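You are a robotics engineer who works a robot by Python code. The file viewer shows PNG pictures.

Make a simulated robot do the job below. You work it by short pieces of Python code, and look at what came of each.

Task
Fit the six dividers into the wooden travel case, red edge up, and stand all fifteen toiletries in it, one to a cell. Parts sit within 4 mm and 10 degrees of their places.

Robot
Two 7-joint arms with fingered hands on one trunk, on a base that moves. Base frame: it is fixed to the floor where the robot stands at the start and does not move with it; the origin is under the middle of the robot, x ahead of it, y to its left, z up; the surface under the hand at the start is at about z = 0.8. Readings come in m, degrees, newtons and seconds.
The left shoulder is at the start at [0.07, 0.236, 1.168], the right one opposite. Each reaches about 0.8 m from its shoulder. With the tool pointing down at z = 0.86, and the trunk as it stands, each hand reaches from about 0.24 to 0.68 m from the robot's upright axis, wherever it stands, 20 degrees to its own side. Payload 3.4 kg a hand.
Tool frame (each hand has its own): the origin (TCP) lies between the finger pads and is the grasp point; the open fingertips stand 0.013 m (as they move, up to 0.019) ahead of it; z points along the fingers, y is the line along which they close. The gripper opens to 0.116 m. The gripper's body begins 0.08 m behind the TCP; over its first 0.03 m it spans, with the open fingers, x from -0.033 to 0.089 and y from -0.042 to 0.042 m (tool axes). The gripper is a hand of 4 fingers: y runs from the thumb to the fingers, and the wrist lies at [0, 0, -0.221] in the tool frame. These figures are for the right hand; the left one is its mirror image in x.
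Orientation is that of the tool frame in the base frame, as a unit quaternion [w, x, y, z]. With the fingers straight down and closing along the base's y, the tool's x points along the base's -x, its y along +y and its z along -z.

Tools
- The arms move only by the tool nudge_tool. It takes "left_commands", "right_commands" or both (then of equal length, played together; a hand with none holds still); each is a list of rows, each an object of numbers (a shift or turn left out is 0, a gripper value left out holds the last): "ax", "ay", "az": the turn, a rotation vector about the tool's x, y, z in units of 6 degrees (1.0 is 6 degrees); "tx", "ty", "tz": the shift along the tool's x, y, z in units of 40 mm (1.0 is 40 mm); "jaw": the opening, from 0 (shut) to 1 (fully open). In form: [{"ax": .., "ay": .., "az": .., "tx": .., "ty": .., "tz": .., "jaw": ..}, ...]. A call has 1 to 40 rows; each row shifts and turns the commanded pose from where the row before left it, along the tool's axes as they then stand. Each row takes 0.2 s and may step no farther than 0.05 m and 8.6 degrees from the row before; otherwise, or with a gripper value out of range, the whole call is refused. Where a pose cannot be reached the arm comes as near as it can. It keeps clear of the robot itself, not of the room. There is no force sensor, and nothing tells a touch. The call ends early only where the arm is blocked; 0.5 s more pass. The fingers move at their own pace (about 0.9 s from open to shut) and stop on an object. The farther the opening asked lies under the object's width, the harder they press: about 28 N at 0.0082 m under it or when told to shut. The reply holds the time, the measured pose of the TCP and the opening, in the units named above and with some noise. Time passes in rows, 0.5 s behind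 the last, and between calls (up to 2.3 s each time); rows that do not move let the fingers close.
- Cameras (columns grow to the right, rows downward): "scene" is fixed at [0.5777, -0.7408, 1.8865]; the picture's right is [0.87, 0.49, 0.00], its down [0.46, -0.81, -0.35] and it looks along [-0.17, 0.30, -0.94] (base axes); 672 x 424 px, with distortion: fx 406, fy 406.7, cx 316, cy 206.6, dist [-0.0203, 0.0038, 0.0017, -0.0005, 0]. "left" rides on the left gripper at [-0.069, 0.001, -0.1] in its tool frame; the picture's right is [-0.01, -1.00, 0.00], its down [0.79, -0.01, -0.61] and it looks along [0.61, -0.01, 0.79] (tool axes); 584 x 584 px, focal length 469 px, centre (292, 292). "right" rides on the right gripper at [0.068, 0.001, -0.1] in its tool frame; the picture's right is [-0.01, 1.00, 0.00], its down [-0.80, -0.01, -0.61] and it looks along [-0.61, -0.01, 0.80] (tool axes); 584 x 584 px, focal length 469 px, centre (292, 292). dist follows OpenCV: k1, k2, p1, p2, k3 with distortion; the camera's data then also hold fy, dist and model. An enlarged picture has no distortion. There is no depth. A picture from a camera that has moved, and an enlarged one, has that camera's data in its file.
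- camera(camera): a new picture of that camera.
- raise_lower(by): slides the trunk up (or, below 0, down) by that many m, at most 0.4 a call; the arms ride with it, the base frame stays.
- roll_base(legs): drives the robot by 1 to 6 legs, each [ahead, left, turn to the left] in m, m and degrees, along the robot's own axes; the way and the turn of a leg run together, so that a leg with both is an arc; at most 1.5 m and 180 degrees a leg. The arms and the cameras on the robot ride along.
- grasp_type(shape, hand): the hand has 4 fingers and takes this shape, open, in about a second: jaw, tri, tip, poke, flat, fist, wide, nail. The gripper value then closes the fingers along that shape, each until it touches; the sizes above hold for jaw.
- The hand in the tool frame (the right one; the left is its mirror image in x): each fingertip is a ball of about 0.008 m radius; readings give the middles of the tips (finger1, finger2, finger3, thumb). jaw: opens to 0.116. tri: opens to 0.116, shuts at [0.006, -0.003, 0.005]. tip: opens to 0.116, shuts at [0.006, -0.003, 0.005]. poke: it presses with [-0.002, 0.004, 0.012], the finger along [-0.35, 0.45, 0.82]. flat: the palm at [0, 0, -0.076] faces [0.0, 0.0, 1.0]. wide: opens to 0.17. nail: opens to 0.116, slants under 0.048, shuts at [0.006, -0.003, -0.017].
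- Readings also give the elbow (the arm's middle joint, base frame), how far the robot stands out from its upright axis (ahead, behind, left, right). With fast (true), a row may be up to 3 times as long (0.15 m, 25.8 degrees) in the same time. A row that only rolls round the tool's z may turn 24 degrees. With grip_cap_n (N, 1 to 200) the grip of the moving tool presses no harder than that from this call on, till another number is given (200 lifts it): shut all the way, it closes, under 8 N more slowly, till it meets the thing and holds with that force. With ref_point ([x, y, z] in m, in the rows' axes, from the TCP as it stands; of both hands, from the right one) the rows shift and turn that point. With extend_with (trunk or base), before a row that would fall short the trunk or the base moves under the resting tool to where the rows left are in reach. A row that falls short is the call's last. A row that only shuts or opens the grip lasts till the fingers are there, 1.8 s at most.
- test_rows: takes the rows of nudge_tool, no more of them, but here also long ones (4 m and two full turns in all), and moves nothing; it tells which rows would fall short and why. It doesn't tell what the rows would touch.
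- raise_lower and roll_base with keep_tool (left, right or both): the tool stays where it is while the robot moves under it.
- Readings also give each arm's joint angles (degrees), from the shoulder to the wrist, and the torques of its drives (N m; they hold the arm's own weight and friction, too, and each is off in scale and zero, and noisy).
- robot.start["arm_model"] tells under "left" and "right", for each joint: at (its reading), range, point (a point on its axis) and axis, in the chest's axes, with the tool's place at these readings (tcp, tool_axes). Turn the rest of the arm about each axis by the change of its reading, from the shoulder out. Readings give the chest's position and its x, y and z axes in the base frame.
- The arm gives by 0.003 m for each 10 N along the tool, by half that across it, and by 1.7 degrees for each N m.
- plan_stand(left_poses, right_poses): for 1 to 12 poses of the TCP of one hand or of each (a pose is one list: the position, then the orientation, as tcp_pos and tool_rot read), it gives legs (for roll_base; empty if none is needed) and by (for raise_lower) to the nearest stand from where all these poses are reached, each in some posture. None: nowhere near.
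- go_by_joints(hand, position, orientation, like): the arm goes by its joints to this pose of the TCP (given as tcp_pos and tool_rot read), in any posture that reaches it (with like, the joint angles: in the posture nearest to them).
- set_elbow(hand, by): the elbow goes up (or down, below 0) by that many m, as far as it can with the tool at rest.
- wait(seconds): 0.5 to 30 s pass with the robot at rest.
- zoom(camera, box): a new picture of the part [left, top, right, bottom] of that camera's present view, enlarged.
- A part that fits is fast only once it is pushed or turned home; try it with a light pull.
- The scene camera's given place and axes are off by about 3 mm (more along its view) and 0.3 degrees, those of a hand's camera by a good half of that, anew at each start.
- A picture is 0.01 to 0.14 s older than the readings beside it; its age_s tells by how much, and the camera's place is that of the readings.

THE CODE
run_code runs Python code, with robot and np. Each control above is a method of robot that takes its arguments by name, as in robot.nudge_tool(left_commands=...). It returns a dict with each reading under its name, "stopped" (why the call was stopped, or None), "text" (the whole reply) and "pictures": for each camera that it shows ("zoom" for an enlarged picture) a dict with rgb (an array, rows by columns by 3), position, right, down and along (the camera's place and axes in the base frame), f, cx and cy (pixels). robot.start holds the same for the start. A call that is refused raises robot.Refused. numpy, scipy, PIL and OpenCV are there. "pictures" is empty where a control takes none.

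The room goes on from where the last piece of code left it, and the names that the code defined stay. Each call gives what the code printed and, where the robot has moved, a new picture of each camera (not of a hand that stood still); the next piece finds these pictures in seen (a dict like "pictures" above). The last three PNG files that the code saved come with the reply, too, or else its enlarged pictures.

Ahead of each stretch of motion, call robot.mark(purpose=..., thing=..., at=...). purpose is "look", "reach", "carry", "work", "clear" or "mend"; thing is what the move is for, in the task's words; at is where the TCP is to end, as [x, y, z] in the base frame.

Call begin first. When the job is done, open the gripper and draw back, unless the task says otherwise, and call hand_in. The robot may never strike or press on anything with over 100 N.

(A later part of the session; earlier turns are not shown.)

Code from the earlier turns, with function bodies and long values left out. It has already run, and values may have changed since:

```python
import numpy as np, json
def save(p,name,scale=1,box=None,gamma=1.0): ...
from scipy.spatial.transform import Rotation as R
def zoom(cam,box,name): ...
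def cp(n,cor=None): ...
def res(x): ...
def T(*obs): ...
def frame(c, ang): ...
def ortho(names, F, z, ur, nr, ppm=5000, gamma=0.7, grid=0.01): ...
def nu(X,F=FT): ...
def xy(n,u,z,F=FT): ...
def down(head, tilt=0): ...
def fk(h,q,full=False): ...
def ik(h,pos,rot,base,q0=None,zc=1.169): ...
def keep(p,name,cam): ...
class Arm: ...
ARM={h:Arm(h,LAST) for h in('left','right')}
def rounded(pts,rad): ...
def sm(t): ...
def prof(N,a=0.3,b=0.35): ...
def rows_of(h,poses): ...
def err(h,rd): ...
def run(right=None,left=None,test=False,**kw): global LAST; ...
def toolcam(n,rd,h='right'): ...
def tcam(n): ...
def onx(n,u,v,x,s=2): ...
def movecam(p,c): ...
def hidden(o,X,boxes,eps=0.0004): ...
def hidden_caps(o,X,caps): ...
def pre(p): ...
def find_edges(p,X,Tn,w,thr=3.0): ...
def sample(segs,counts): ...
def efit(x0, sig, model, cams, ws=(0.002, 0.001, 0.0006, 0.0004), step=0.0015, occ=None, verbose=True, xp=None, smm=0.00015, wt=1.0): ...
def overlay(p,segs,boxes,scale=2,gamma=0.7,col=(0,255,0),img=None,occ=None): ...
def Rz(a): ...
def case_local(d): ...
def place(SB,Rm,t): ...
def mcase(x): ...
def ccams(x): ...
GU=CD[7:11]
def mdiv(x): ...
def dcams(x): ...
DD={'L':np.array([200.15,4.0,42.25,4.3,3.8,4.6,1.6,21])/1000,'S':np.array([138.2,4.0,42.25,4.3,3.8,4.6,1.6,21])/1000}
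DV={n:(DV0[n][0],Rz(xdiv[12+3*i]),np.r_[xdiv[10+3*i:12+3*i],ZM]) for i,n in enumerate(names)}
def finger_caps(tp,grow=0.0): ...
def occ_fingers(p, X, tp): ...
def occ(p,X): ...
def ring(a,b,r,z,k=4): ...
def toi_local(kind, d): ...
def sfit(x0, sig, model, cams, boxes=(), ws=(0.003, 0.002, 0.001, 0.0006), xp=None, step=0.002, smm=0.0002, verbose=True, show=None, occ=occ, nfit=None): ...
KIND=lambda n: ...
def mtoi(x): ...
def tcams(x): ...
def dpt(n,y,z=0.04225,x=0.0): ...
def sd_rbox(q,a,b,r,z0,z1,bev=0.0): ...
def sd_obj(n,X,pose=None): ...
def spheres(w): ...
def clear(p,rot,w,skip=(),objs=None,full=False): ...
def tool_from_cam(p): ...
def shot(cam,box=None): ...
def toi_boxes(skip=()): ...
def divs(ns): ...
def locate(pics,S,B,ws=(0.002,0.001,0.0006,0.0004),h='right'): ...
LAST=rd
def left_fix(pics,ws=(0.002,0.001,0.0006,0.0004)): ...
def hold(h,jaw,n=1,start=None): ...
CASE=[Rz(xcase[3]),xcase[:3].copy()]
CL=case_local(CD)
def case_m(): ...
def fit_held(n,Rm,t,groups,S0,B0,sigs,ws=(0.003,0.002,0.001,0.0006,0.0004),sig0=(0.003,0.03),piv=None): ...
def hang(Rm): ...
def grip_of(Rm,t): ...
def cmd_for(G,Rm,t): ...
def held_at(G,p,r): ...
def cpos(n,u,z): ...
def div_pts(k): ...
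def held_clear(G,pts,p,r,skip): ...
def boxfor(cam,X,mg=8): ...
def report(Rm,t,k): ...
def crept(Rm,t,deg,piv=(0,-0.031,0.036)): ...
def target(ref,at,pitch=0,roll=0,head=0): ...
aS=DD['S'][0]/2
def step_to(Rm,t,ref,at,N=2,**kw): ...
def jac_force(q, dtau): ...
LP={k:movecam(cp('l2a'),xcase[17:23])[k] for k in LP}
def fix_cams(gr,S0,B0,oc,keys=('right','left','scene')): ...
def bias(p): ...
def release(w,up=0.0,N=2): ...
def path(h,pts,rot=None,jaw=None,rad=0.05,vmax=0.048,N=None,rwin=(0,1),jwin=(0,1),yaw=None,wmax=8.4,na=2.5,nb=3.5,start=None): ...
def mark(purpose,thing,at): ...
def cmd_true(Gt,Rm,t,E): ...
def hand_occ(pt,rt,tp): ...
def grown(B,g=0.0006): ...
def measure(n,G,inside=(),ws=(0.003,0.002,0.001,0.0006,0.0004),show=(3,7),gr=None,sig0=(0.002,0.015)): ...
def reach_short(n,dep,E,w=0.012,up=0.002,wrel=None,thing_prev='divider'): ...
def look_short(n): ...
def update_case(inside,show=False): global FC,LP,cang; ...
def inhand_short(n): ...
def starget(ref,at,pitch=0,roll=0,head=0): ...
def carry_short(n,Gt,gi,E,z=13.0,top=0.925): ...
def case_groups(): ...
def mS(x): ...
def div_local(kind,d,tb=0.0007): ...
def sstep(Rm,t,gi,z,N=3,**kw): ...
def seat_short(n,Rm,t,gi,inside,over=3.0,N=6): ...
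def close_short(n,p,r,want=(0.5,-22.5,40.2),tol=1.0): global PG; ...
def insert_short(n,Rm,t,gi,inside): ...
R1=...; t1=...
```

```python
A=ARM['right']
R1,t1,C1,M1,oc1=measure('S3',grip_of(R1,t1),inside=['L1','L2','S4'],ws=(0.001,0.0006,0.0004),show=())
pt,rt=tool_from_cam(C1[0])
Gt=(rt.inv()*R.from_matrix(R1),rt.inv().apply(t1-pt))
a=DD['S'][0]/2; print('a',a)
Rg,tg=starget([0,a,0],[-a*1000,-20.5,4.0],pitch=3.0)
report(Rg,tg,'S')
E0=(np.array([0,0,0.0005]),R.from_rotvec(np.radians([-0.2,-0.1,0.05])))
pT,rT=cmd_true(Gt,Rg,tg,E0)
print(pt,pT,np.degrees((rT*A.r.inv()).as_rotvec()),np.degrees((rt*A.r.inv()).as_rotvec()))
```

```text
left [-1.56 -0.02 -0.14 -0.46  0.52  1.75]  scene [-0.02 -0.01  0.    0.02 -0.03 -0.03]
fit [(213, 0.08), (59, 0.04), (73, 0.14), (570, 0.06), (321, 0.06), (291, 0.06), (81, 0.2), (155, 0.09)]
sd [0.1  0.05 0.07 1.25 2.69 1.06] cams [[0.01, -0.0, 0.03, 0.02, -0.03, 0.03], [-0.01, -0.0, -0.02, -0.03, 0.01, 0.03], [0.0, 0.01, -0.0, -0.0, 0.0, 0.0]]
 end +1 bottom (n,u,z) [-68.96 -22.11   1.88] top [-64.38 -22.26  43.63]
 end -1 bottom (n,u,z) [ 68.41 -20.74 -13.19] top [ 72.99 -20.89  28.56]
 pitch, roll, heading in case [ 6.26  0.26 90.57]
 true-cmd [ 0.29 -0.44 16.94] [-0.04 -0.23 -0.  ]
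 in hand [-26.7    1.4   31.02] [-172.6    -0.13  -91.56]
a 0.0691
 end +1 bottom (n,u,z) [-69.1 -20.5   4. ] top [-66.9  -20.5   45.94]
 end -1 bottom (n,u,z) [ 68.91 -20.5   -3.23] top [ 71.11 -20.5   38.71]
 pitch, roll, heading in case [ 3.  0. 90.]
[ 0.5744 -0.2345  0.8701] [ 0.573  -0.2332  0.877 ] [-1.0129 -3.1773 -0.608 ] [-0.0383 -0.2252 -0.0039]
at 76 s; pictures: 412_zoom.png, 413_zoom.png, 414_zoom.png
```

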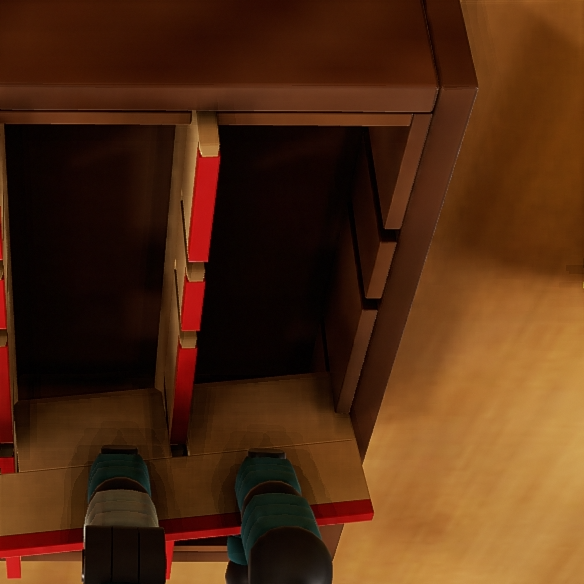

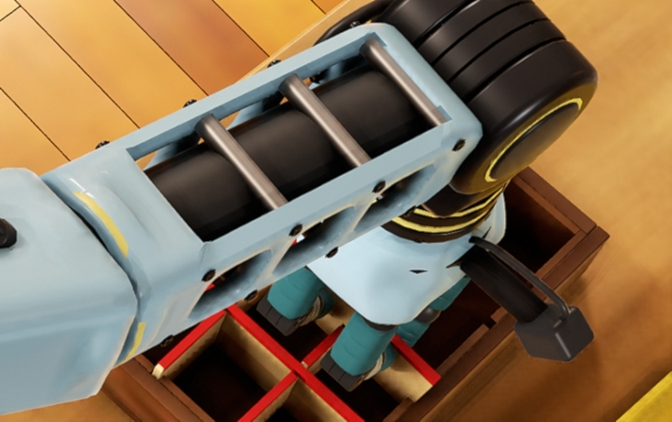

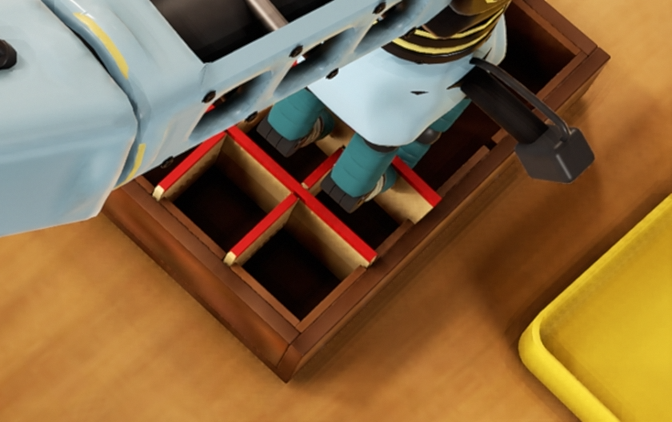

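```python
Rg,tg=starget([0,a,0],[-a*1000,-20.5,5.0],pitch=3.5)
pT,rT=cmd_true(Gt,Rg,tg,E0)
pr=path('right',[pt,pT],rT,rad=0.002,rwin=(0.6,1.0),N=5)
for q,s,j in pr: print(np.round(q,4),np.round(np.degrees((s*A.r.inv()).as_rotvec()),2))
mark('mend','short divider',pT); run(pr)
R1,t1,C1,M1,oc1=measure('S3',grip_of(Rg,tg),inside=['L1','L2','S4'],ws=(0.002,0.0015,0.001,0.0006,0.0004),show=(0,3),sig0=(0.002,0.02))
```

```text
[ 0.5741 -0.2341  0.8561] [0. 0. 0.]
[ 0.5743 -0.2344  0.865 ] [0. 0. 0.]
[ 0.574  -0.2341  0.8724] [-0.42 -1.33 -0.3 ]
[ 0.5735 -0.2335  0.876 ] [-0.76 -2.36 -0.53]
[ 0.5733 -0.2333  0.8772] [-0.87 -2.7  -0.61]
right rows 5 t 77.9 cmd [ 0.5733 -0.2333  0.8772] err mm [-3.  -0.3 -5. ] deg [-0.47  0.16  0.31] open 0.006 q [96.8, 18.5, -110.7, 88.0, -86.5, 71.5, -3.5] tau [20.76, -0.67, 5.0, -1.45, -0.53, -0.17, 0.09]
  left [ 1.58 -0.35 -0.08 -0.27 -1.06  0.71]  scene [-0.01  0.43  0.01 -0.47 -0.02  0.09]
fit [(189, 0.1), (75, 0.14), (55, 0.09), (454, 0.35), (211, 0.19), (177, 0.22), (89, 0.18), (156, 0.23)]
sd [0.1  0.07 0.1  1.54 3.21 1.24] cams [[0.29, -0.02, 0.13, -0.03, 0.31, -0.84], [0.54, -0.07, 0.01, 0.06, 0.86, -0.09], [-0.01, 0.01, 0.0, -0.01, -0.01, 0.0]]
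 end +1 bottom (n,u,z) [-71.05 -20.69   3.72] top [-68.06 -21.18  45.61]
 end -1 bottom (n,u,z) [ 66.8  -20.39  -6.13] top [ 69.79 -20.88  35.76]
 pitch, roll, heading in case [ 4.09  0.68 90.12]
 true-cmd [-2.89  0.37 -5.92] [-0.34  0.32  0.54]
 in hand [-25.37   0.59  26.81] [-172.37    0.77  -91.09]
at 78 s; pictures: scene, right, a.png, b.png
```

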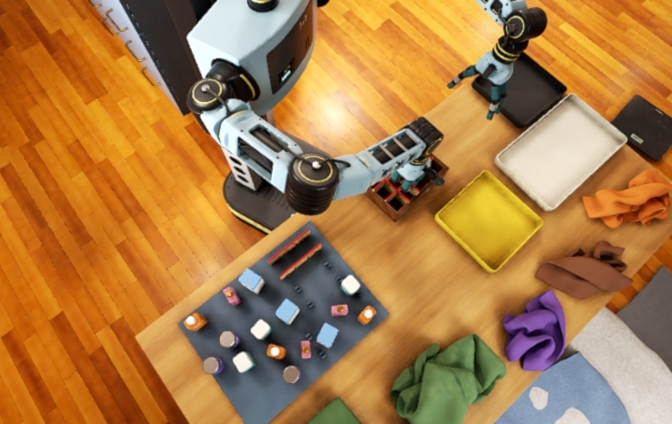

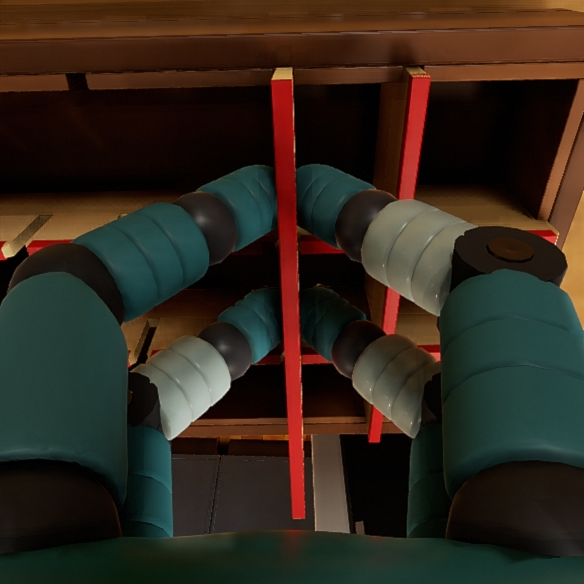

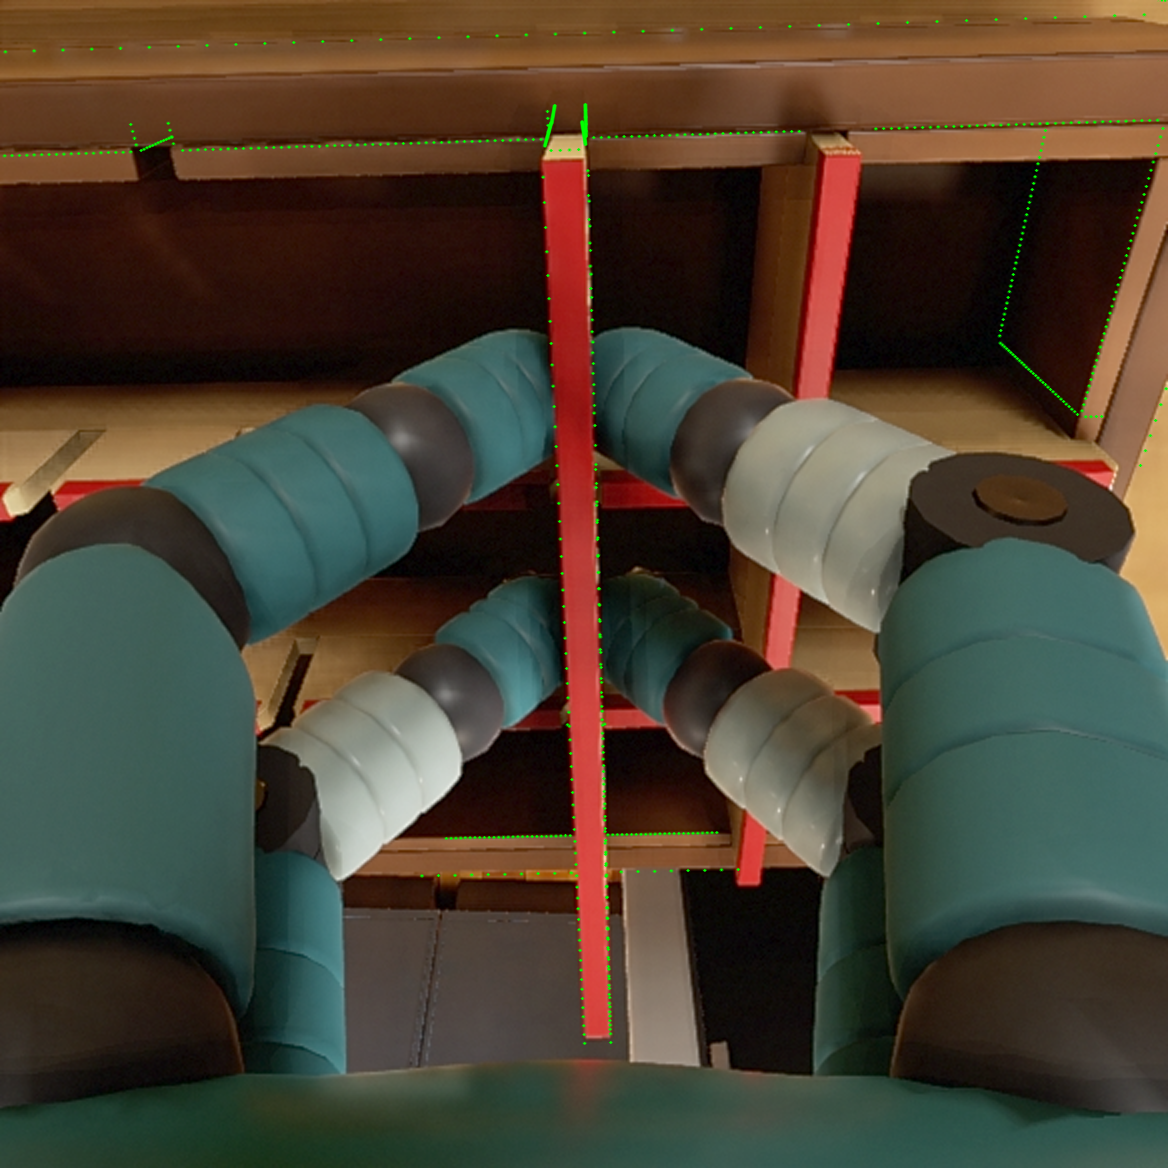

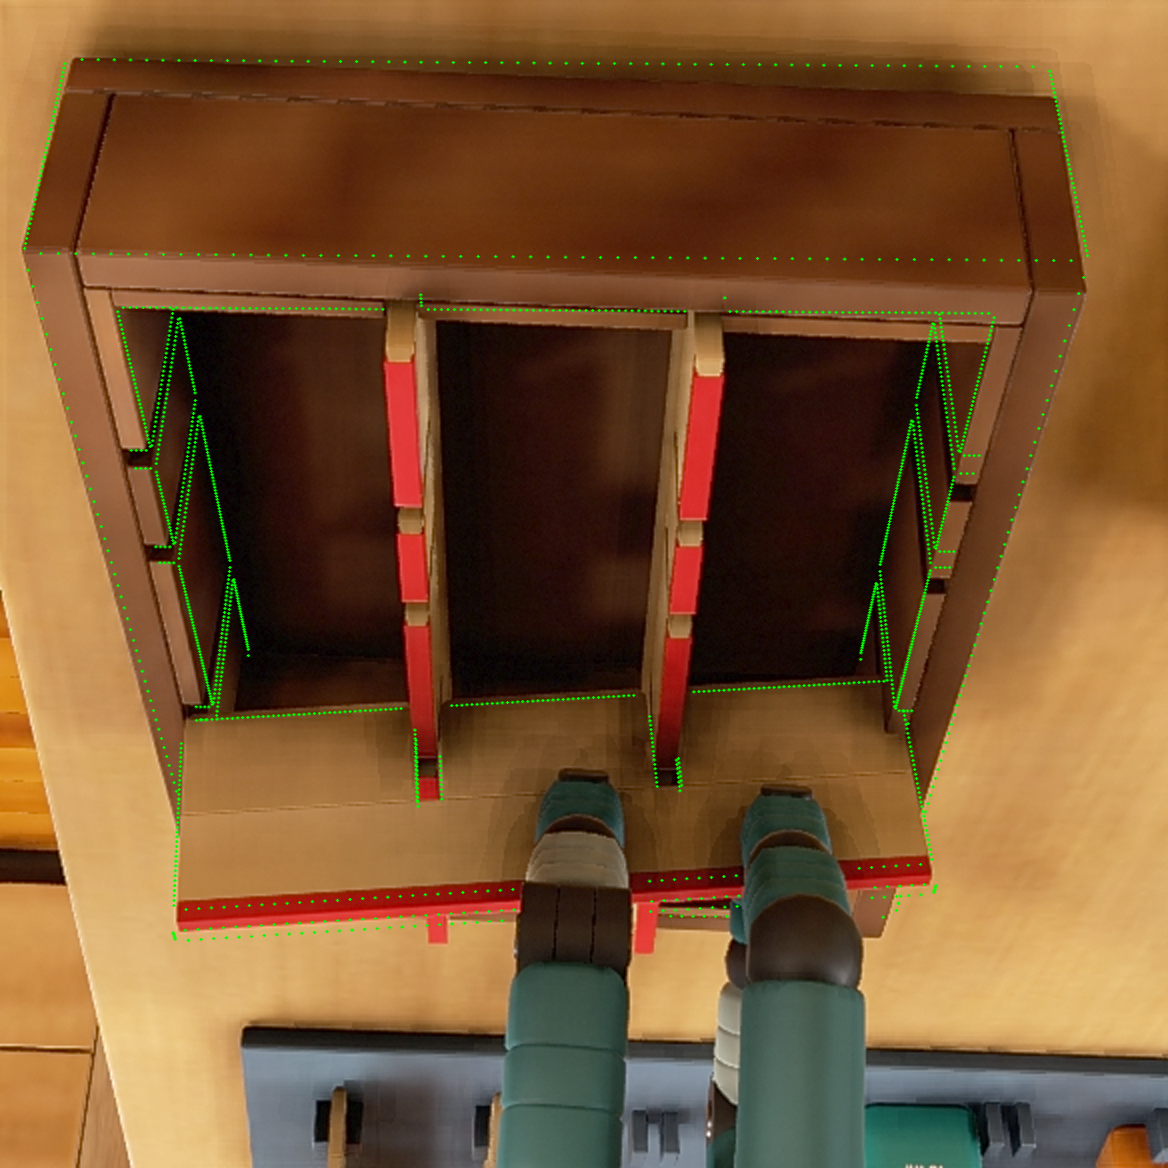

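```python
def fit_all(names,Rc0,tc0,rel,ws=(0.002,0.0015,0.001,0.0006,0.0004),show=(0,3),sigc=(0.002,0.015),sigd=(0.0008,0.015)):
    A=ARM['right']; gr=case_groups(); gr[1]=[{**p,**LP} for p in gr[1]]
    oc=hand_occ(np.array(LAST['right_tcp_pos']),A.r,np.array(LAST['right_fingertips']))
    loc={k:div_local(k,DD[k]) for k in 'LS'}
    def poses(x):
        Rc=Rc0@R.from_rotvec(x[3:6]).as_matrix(); tc=tc0+x[:3]; out={}
        for i,n in enumerate(names):
            d=x[18+6*i:24+6*i]; Rr,tr=rel[n]; out[n]=(Rr@R.from_rotvec(d[3:]).as_matrix(),tr+Rr@d[:3])
        return Rc,tc,out
    def model(x):
        Rc,tc,o=poses(x); S,B=place(CL,Rc,tc); S=[S]
        for n in names: s,b=place(loc[DV[n][0]],Rc@o[n][0],tc+Rc@o[n][1]); S.append(s);B=B+b
        return np.concatenate(S),B
    cams=lambda x:[movecam(p,x[6:12]) for p in gr[0]]+[movecam(p,x[12:18]) for p in gr[1]]+gr[2]
    sig=np.r_[[sigc[0]]*3,[sigc[1]]*3,[.001]*3,[.003]*3,[.0001]*3,[.0003]*3,([sigd[0]]*3+[sigd[1]]*3)*len(names)]
    x,sd=efit(np.zeros(len(sig)),sig,model,cams,ws=ws,occ=oc,step=0.003)
    Rc,tc,o=poses(x); print('case shift (n,u,z)',np.round(CASE[0].T@(tc-CASE[1])*1000,2),'rot',np.round(np.degrees(R.from_matrix(CASE[0].T@Rc).as_rotvec()),2))
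    for n in names:
        Rr,tr=o[n]; a=DD[DV[n][0]][0]/2
        print(' ',n,'bottom ends',np.round((Rr@[0,a,0]+tr)*1000,1),np.round((Rr@[0,-a,0]+tr)*1000,1),'pitch,lean,head',hang(Rr))
    C=cams(x); p,r=tool_from_cam(C[0]); print(' true-cmd',np.round((p-A.p)*1000,2),np.round(np.degrees((r*A.r.inv()).as_rotvec()),2))
    for i,nm in zip(show,'abc'): save(overlay(C[i],*model(x),occ=oc),nm)
    return Rc,tc,o,C
rel={n:(CASE[0].T@DV[n][1],CASE[0].T@(DV[n][2]-CASE[1])) for n in('L1','L2','S4')}
Rw,tw=starget([0,a,0],[-68.96,-22.1,1.88],pitch=6.26,roll=0.26,head=0.57); rel['S3']=(CASE[0].T@Rw,CASE[0].T@(tw-CASE[1]))
piv=cpos(-0.077,0,-0.04); Rt=R.from_rotvec(CASE[0]@[0,-np.radians(2.2),0]).as_matrix()
Rc2,tc2,o2,C2=fit_all(['L1','L2','S4','S3'],Rt@CASE[0],piv+Rt@(CASE[1]-piv),rel)
```

```text
fit [(204, 0.07), (58, 0.08), (69, 0.08), (836, 0.12), (596, 0.1), (415, 0.11), (208, 0.23), (303, 0.16)]
case shift (n,u,z) [-3.91 -0.51  2.51] rot [ 0.14 -2.02 -0.64]
  L1 bottom ends [-22.8 100.6 -31.8] [-23.  -99.6 -31.8] pitch,lean,head [ 0.02 -1.49 -0.07]
  L2 bottom ends [ 25.2 100.2 -31.7] [ 25.3 -99.9 -31.2] pitch,lean,head [-0.14  2.87  0.04]
  S4 bottom ends [-69.2 -52.9 -32.2] [ 69.  -52.9 -31.8] pitch,lean,head [-0.14  0.02 90.  ]
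  S3 bottom ends [-69.  -21.8   2.1] [ 68.4 -20.6 -13. ] pitch,lean,head [ 6.28 -0.12 90.51]
 true-cmd [-3.74 -0.32 -2.91] [-0.43  0.43  0.27]
at 78 s; pictures: a.png, b.png
```

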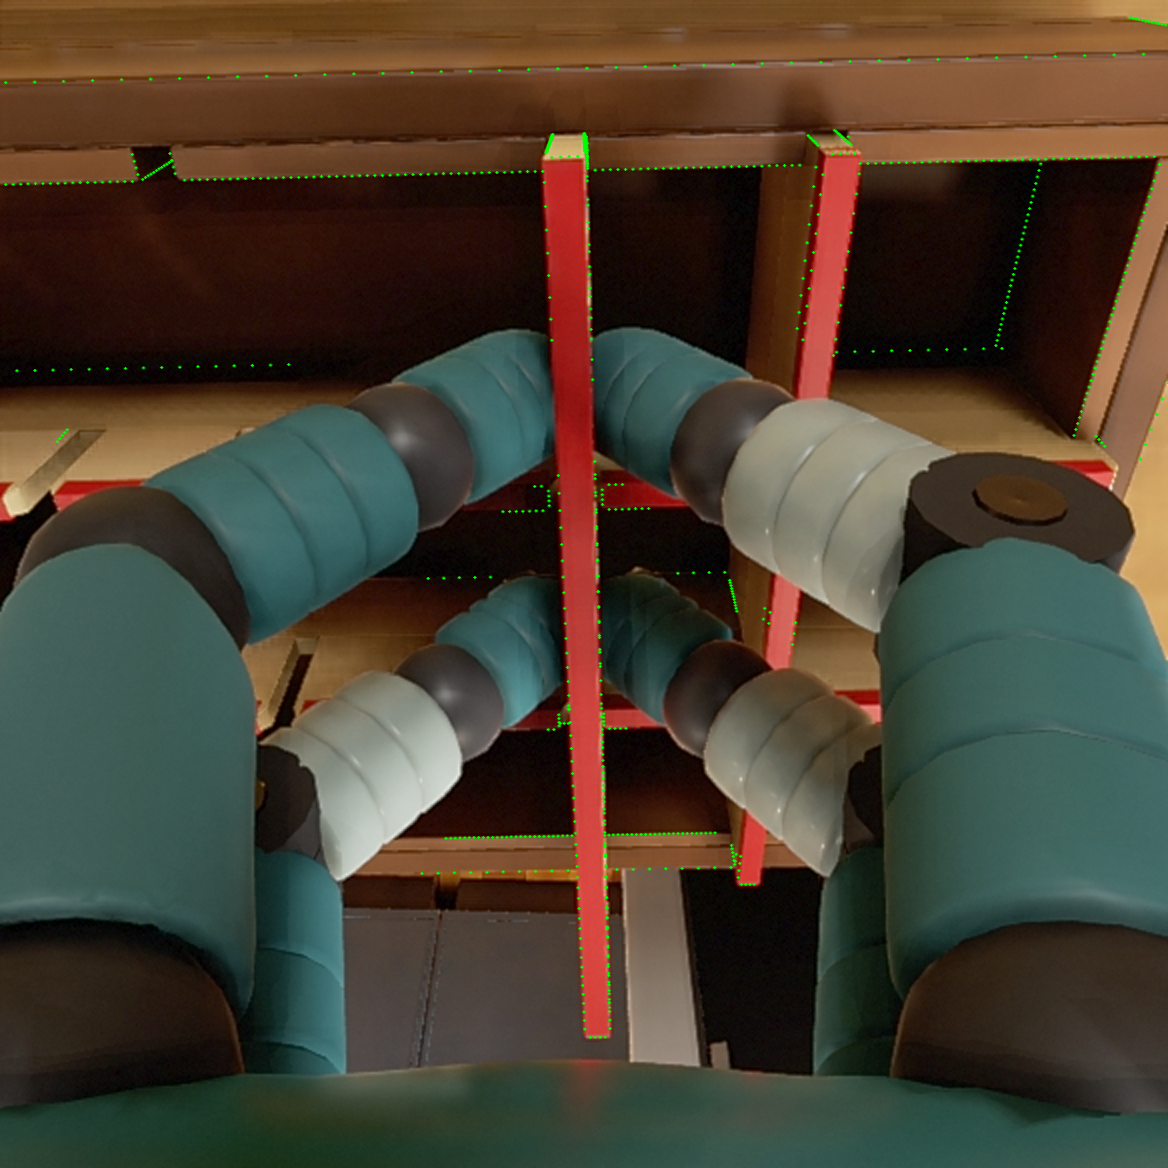

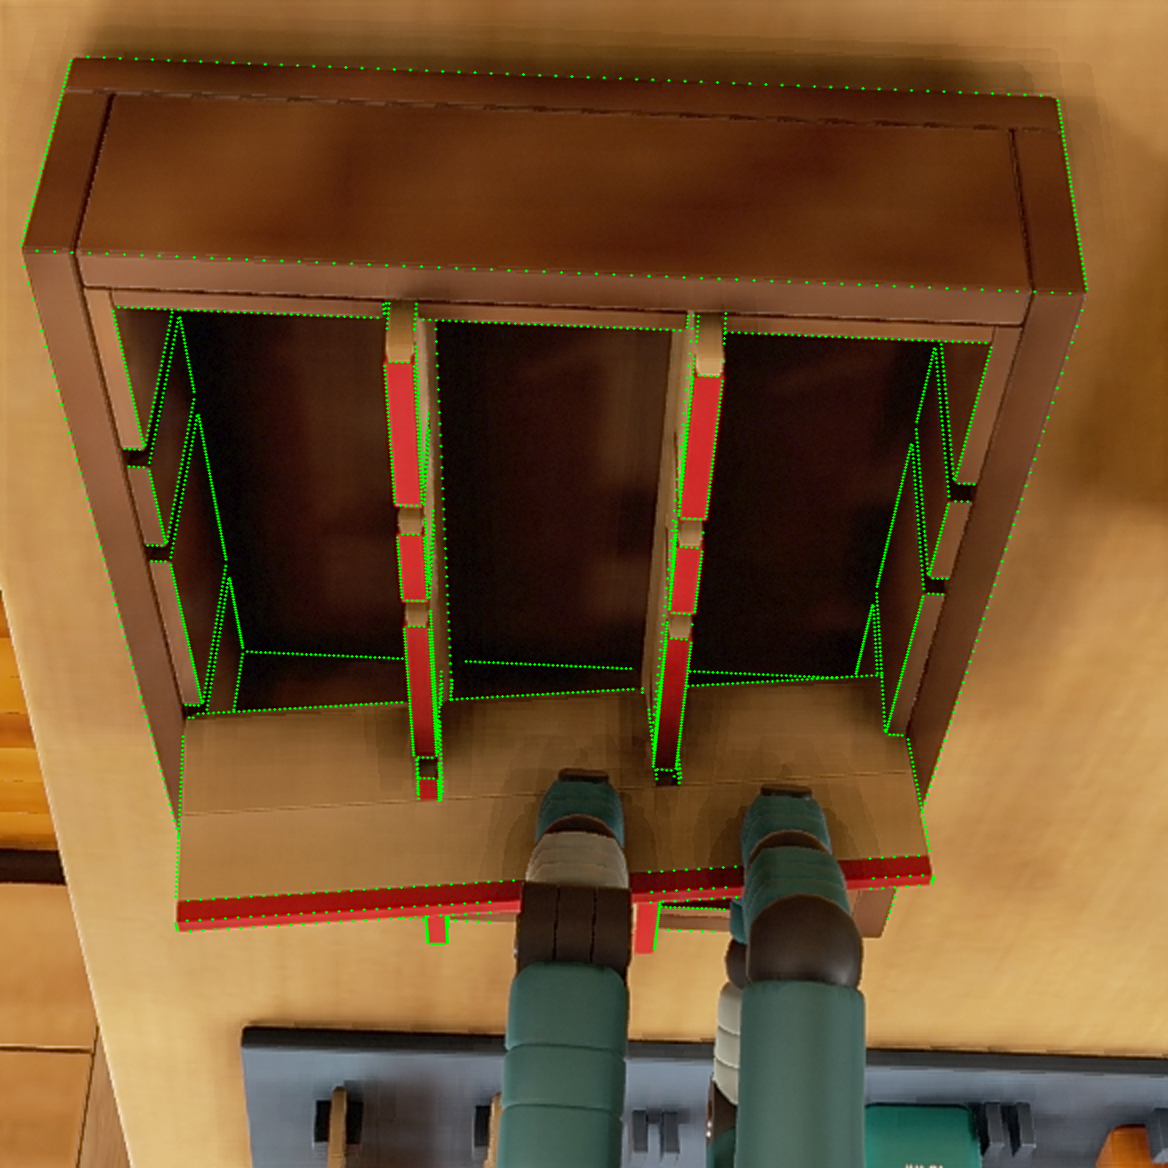

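```python
from PIL import Image
ims=[shot('left',b)['rgb'] for b in([190,335,250,395],[245,335,305,395],[290,335,350,395],[335,335,395,395])]
print([i.shape for i in ims])
save(np.concatenate([np.concatenate(ims[:2],1),np.concatenate(ims[2:],1)],0),'a',1,gamma=0.7)
ims=[shot('right',b)['rgb'] for b in([240,45,330,135],[240,200,330,290],[245,315,335,405],[250,385,340,475])]
save(np.concatenate([np.concatenate(ims[:2],1),np.concatenate(ims[2:],1)],0),'b',1,gamma=0.7)
```

```text
[(584, 584, 3), (584, 584, 3), (584, 584, 3), (584, 584, 3)]
at 78 s; pictures: a.png, b.png
```

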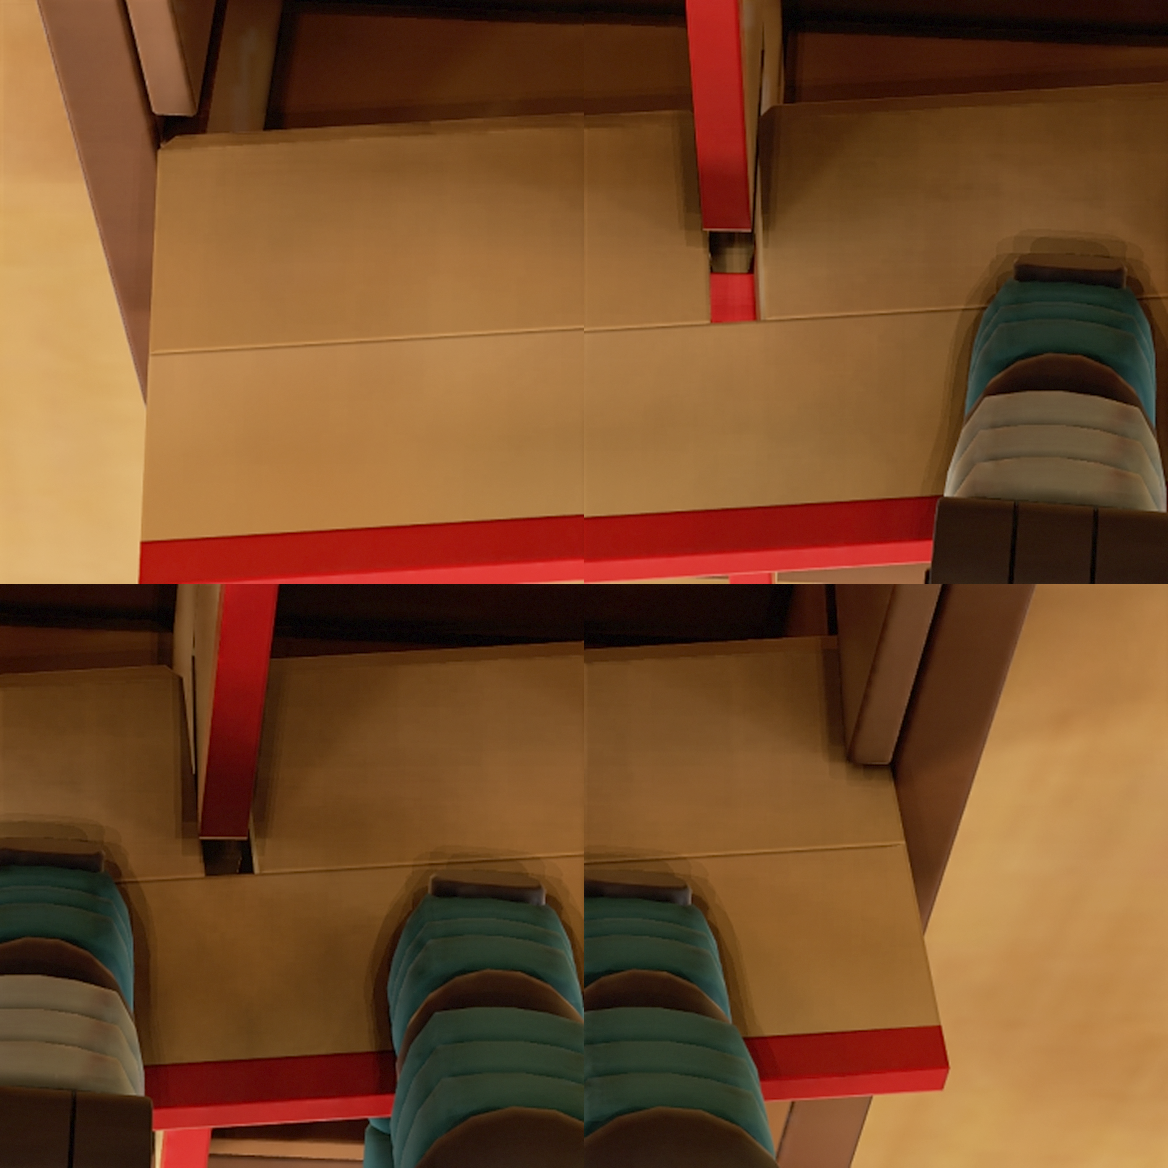

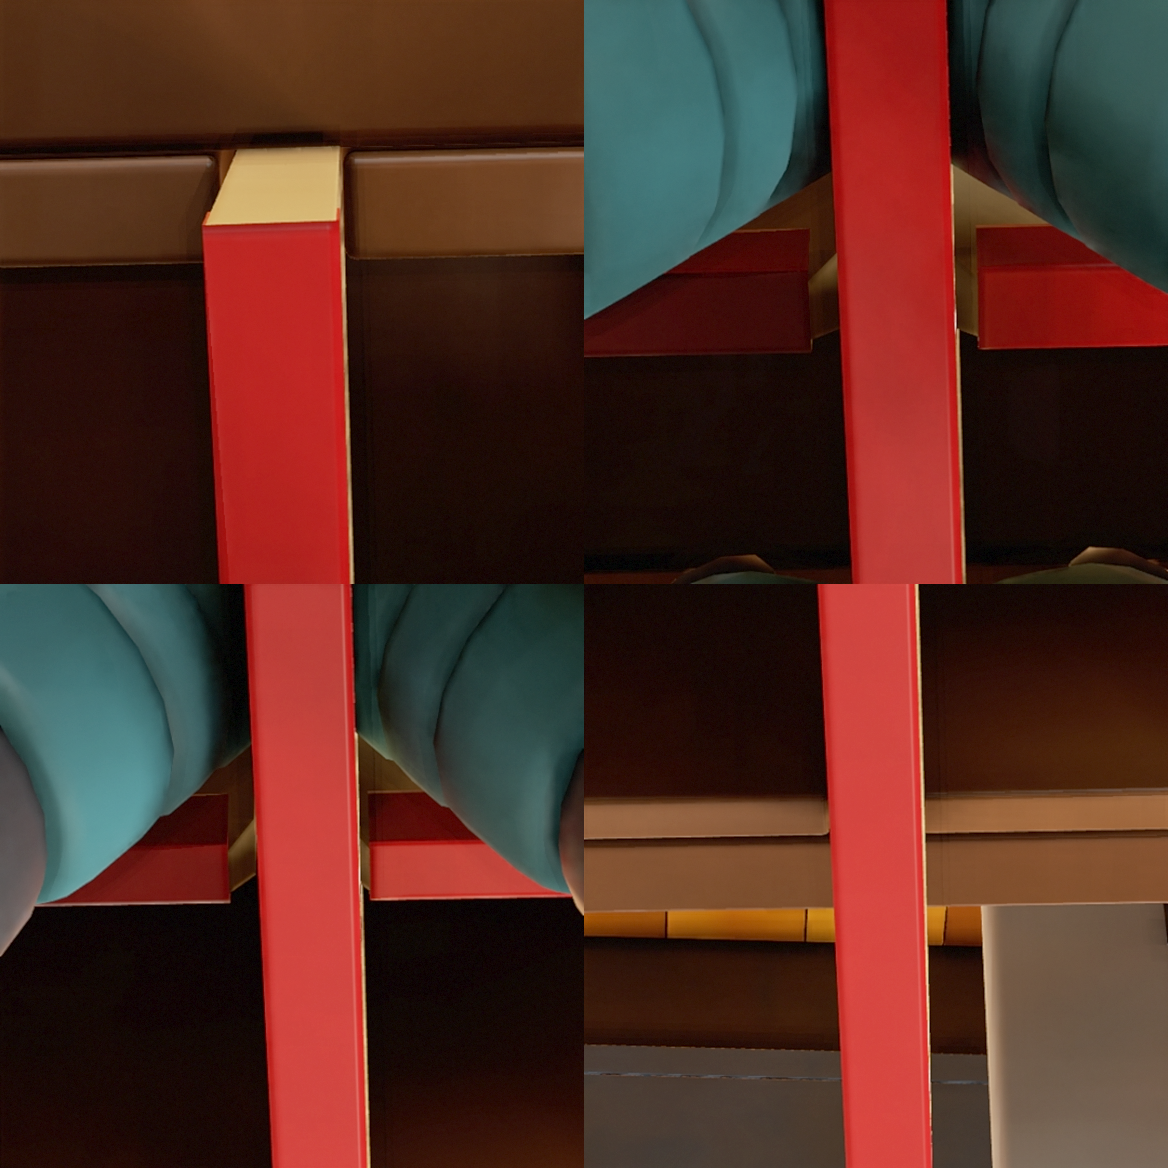

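```python
AL=ARM['left']; print(AL.p,AL.jaw); print('left axes in case',np.round(CASE[0].T@AL.r.as_matrix(),3))
OBS=(AL.p.copy(),AL.r,AL.jaw)
print(LP); pl=shot('left'); print({k:pl[k] for k in('position','right','down','along')}); print(AL.log[-3:])
```

```text
[0.6258 0.0227 0.975 ] 1.0
left axes in case [[-0.002 -1.    -0.001]
 [-0.966  0.003 -0.259]
 [ 0.259  0.    -0.966]]
{'position': array([0.6488, 0.1105, 1.0544]), 'right': array([ 0.9606, -0.278 , -0.0015]), 'down': array([-0.1692, -0.5889,  0.7903]), 'along': array([-0.2206, -0.7589, -0.6127])}
{'position': array([0.6493, 0.1132, 1.0557]), 'right': array([ 0.9604, -0.2786, -0.0044]), 'down': array([-0.1671, -0.5884,  0.7911]), 'along': array([-0.223 , -0.7591, -0.6117])}
[(array([0.6258, 0.0227, 0.975 ]), Rotation.from_matrix(array([[-0.2796, -0.9572, -0.0749],
                            [-0.9246,  0.2895, -0.2477],
                            [ 0.2588,  0.    , -0.9659]])), array([-1.9679,  1.742 ,  0.5   ]), array([0.0748, 0.1031, 0.2487]), [89.7, 43.3, -85.7, 75.4, -76.9, 89.9, 15.6])]
at 78 s; pictures: none, as the robot has not moved
```

```python
def left_rot(tilt,Rc=None):
    Rc=CASE[0] if Rc is None else Rc; t=np.radians(tilt)
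    return R.from_matrix(Rc@np.array([[0,-1,0],[-np.cos(t),0,-np.sin(t)],[np.sin(t),0,-np.cos(t)]]))
Rflat=CASE[0]@Rz(np.radians(-0.64))
rL=left_rot(25,Rflat); EL=np.array([-0.003,0.0,0.0])
gL=tc2+Rc2@[0.0233,0.052,0.0]
zL=rL.apply([0,0,1])
prL=path('left',[gL-EL-zL*0.06,gL-EL],rL,jaw=0.018/0.116,rad=[(0.08,0.035)],rwin=(0,0.7),jwin=(0,0.3),nb=5)
def body_pts(mirror=False):
    g=np.array([[x,y,z] for x in np.linspace(-0.033,0.033,5) for y in(-0.042,0,0.042) for z in(-0.08,-0.095,-0.11,-0.13)]+[[0.089,y,z] for y in(-0.02,0.02) for z in(-0.08,-0.11)])
    return g*[-1 if mirror else 1,1,1]
def hand_pts(p,r,w,mirror=False):
    C,Rr=spheres(w); B=body_pts(mirror); W=np.array([[0,0,-z] for z in np.linspace(0.14,0.26,7)])
    return r.apply(np.r_[C,B,W])+p,np.r_[Rr,np.zeros(len(B)),[0.05]*len(W)]
pR,rR=tool_from_cam(C2[0]); XR,RR=hand_pts(pR,rR,0.006)
for q,s,j in prL:
    X,Rr=hand_pts(q+EL,s,j*0.116,True); d=np.linalg.norm(X[:,None]-XR[None],axis=2)-Rr[:,None]-RR[None]
    print(np.round(CASE[0].T@(q+EL-CASE[1])*1000,1),round(j*116),round(d.min()*1000,1),clear(q+EL,s,j*0.116,objs=['L1','L2','S4'],full=True) if np.linalg.norm((q-CASE[1])[:2])<0.2 else '')
run(left=prL,test=True)
```

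```text
[ -0.6 231.5 127.2] 104 182.5 
[  2.7 207.3 116.4] 67 158.7 
[  8.1 167.1  98.4] 18 115.7 {'L2': 93.7, 'L1': 94.2}
[ 13.4 127.1  79.8] 18 72.8 {'L2': 64.0, 'L1': 65.6, 'S4': 166.2}
[17.5 92.9 59.4] 18 37.6 {'L2': 31.1, 'L1': 35.1, 'S4': 127.2}
[19.7 69.9 38.7] 18 21.3 {'L2': 12.4, 'L1': 20.3, 'S4': 98.5}
[20.  58.7 19.6] 18 19.7 {'L2': 4.9, 'L1': 9.3, 'S4': 83.3}
[20.  53.1  7.5] 18 20.3 {'L1': 3.0, 'L2': 4.4, 'S4': 76.7}
[20.  51.2  3.5] 18 20.5 {'L1': 1.0, 'L2': 4.4, 'S4': 74.8}
every row is in reach
left fingertips at the last pose, as now bent (base frame): [[0.532, -0.129, 0.836], [0.521, -0.162, 0.852], [0.647, -0.201, 0.852], [0.658, -0.168, 0.836]]
at 78 s; pictures: scene
```

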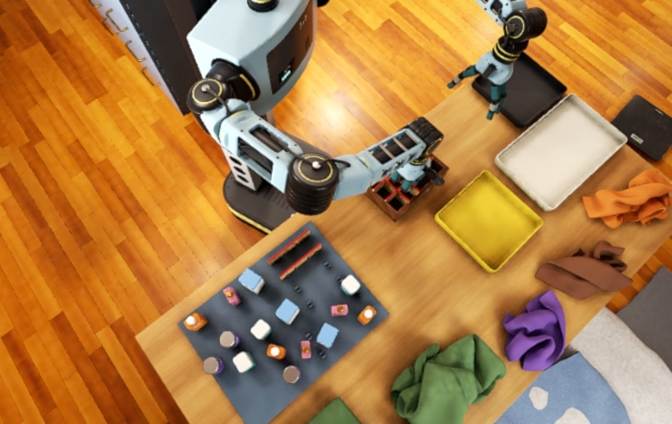

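```python
prL=path('left',[gL-EL-zL*0.06,gL-EL],rL,jaw=0.017/0.116,rad=[(0.08,0.035)],rwin=(0,0.7),jwin=(0,0.15),nb=6)
mark('mend','travel case (hold it down)',gL); run(left=prL)
print(np.round(CASE[0].T@(np.array(LAST['left_tcp_pos'])-CASE[1])*1000,1), LAST['left_fingertips'], LAST['right_joint torques'])
save(shot('left')['rgb'],'a',1.5); save(shot('scene',[350,110,480,210])['rgb'],'b')
```

```text
left rows 10 t 80.4 cmd [ 0.5924 -0.1639  0.8476] err mm [-1.1  2.1 -1.5] deg [0.14 0.07 0.05] open 0.0165 q [75.6, 24.6, -89.4, 73.4, -78.7, 68.8, 26.2] tau [13.89, 0.04, 6.08, 0.59, 0.07, -0.05, 0.27]
[21.2 53.8  1.9] [[-0.0189, 0.0159, 0.0049], [0.0197, 0.0164, 0.0047], [0.0193, -0.0163, 0.0044], [-0.0194, -0.0161, 0.004]] [19.36, -0.05, 5.0, -1.37, -0.24, 0.01, 0.02]
at 80 s; pictures: scene, left, a.png, b.png
```

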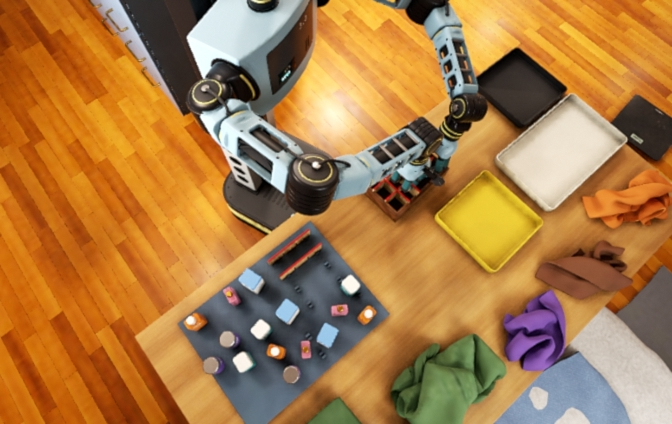

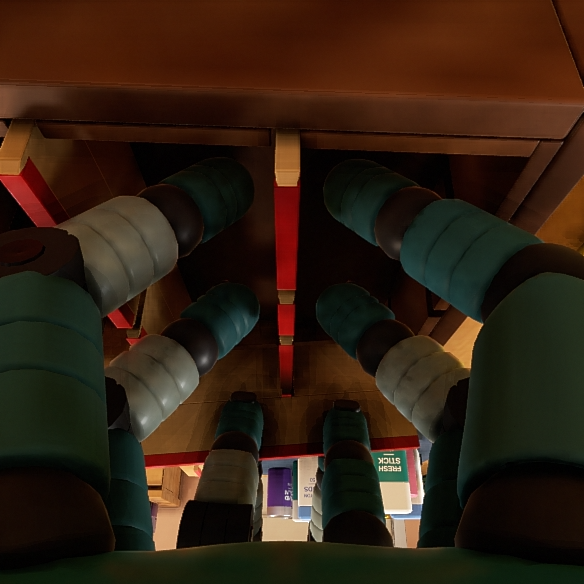

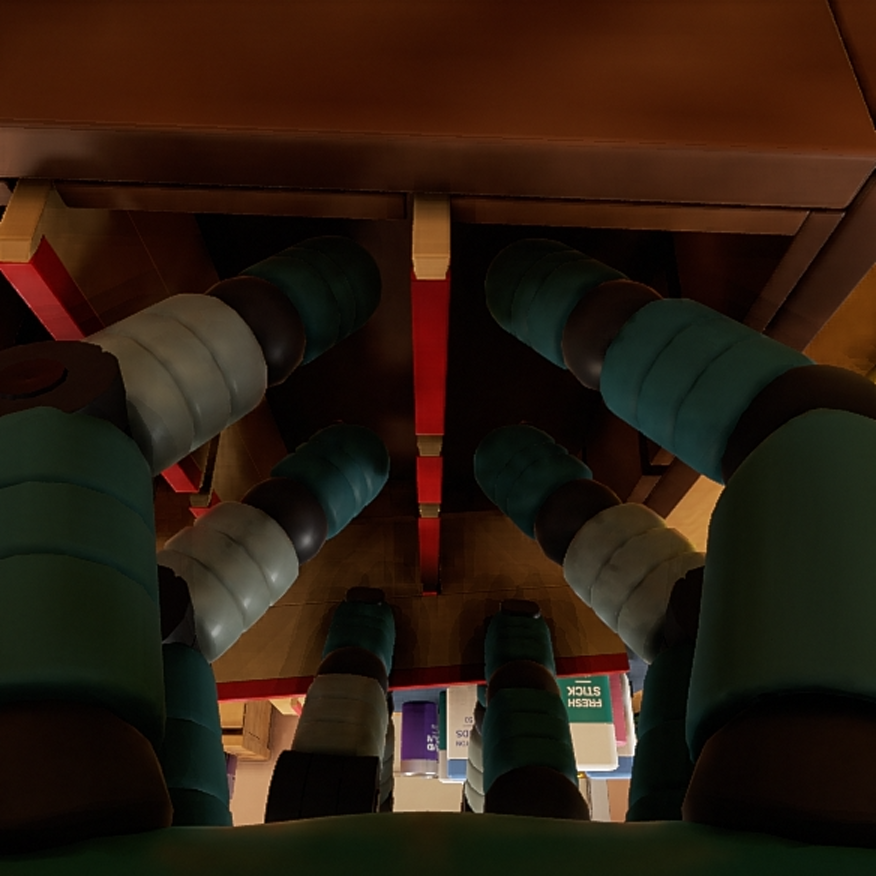

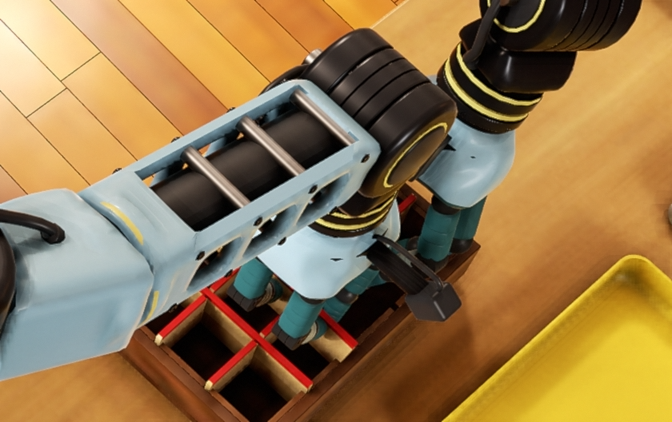

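```python
tauR0=np.array([17.3,-0.7,5,-1,-0.3,0,0.05]); tauL0=np.array(LAST['left_joint torques'])
pr=hold('left',0.0)+path('left',[AL.p+Rflat@np.array([0.0012,-0.0015,-0.0105])],jaw=0.0,N=3,start=(AL.p,AL.r,0.0))
mark('mend','travel case (hold it down)',AL.p+[0,0,-0.003]); run(left=pr)
print('left',np.round(CASE[0].T@(np.array(LAST['left_tcp_pos'])-CASE[1])*1000,1), LAST['left_fingertips']); print('right err',err('right',LAST),LAST['right_joint torques'])
save(shot('left')['rgb'],'a',1.5,gamma=0.7); save(shot('right')['rgb'],'b',1.5,gamma=0.8)
```

```text
left rows 4 t 82.9 cmd [ 0.5931 -0.1657  0.8371] err mm [-2.   1.3  3.3] deg [ 0.07  0.12 -0.12] open 0.0019 q [75.1, 23.8, -89.5, 72.1, -78.6, 68.6, 25.4] tau [9.93, -0.8, 2.99, -0.63, -0.85, -0.52, 0.21]
left [21.7 51.2 -3.8] [[-0.0186, 0.0067, 0.0033], [0.019, 0.0073, 0.0042], [0.0194, -0.0055, 0.0047], [-0.0191, -0.0072, 0.0034]]
right err (array([-3.8738, -2.4788, -7.0316]), array([-0.3072,  0.3714, -0.1353])) [21.53, -2.17, 7.49, 0.28, 0.46, -0.66, -0.07]
at 83 s; pictures: scene, left, a.png, b.png
```

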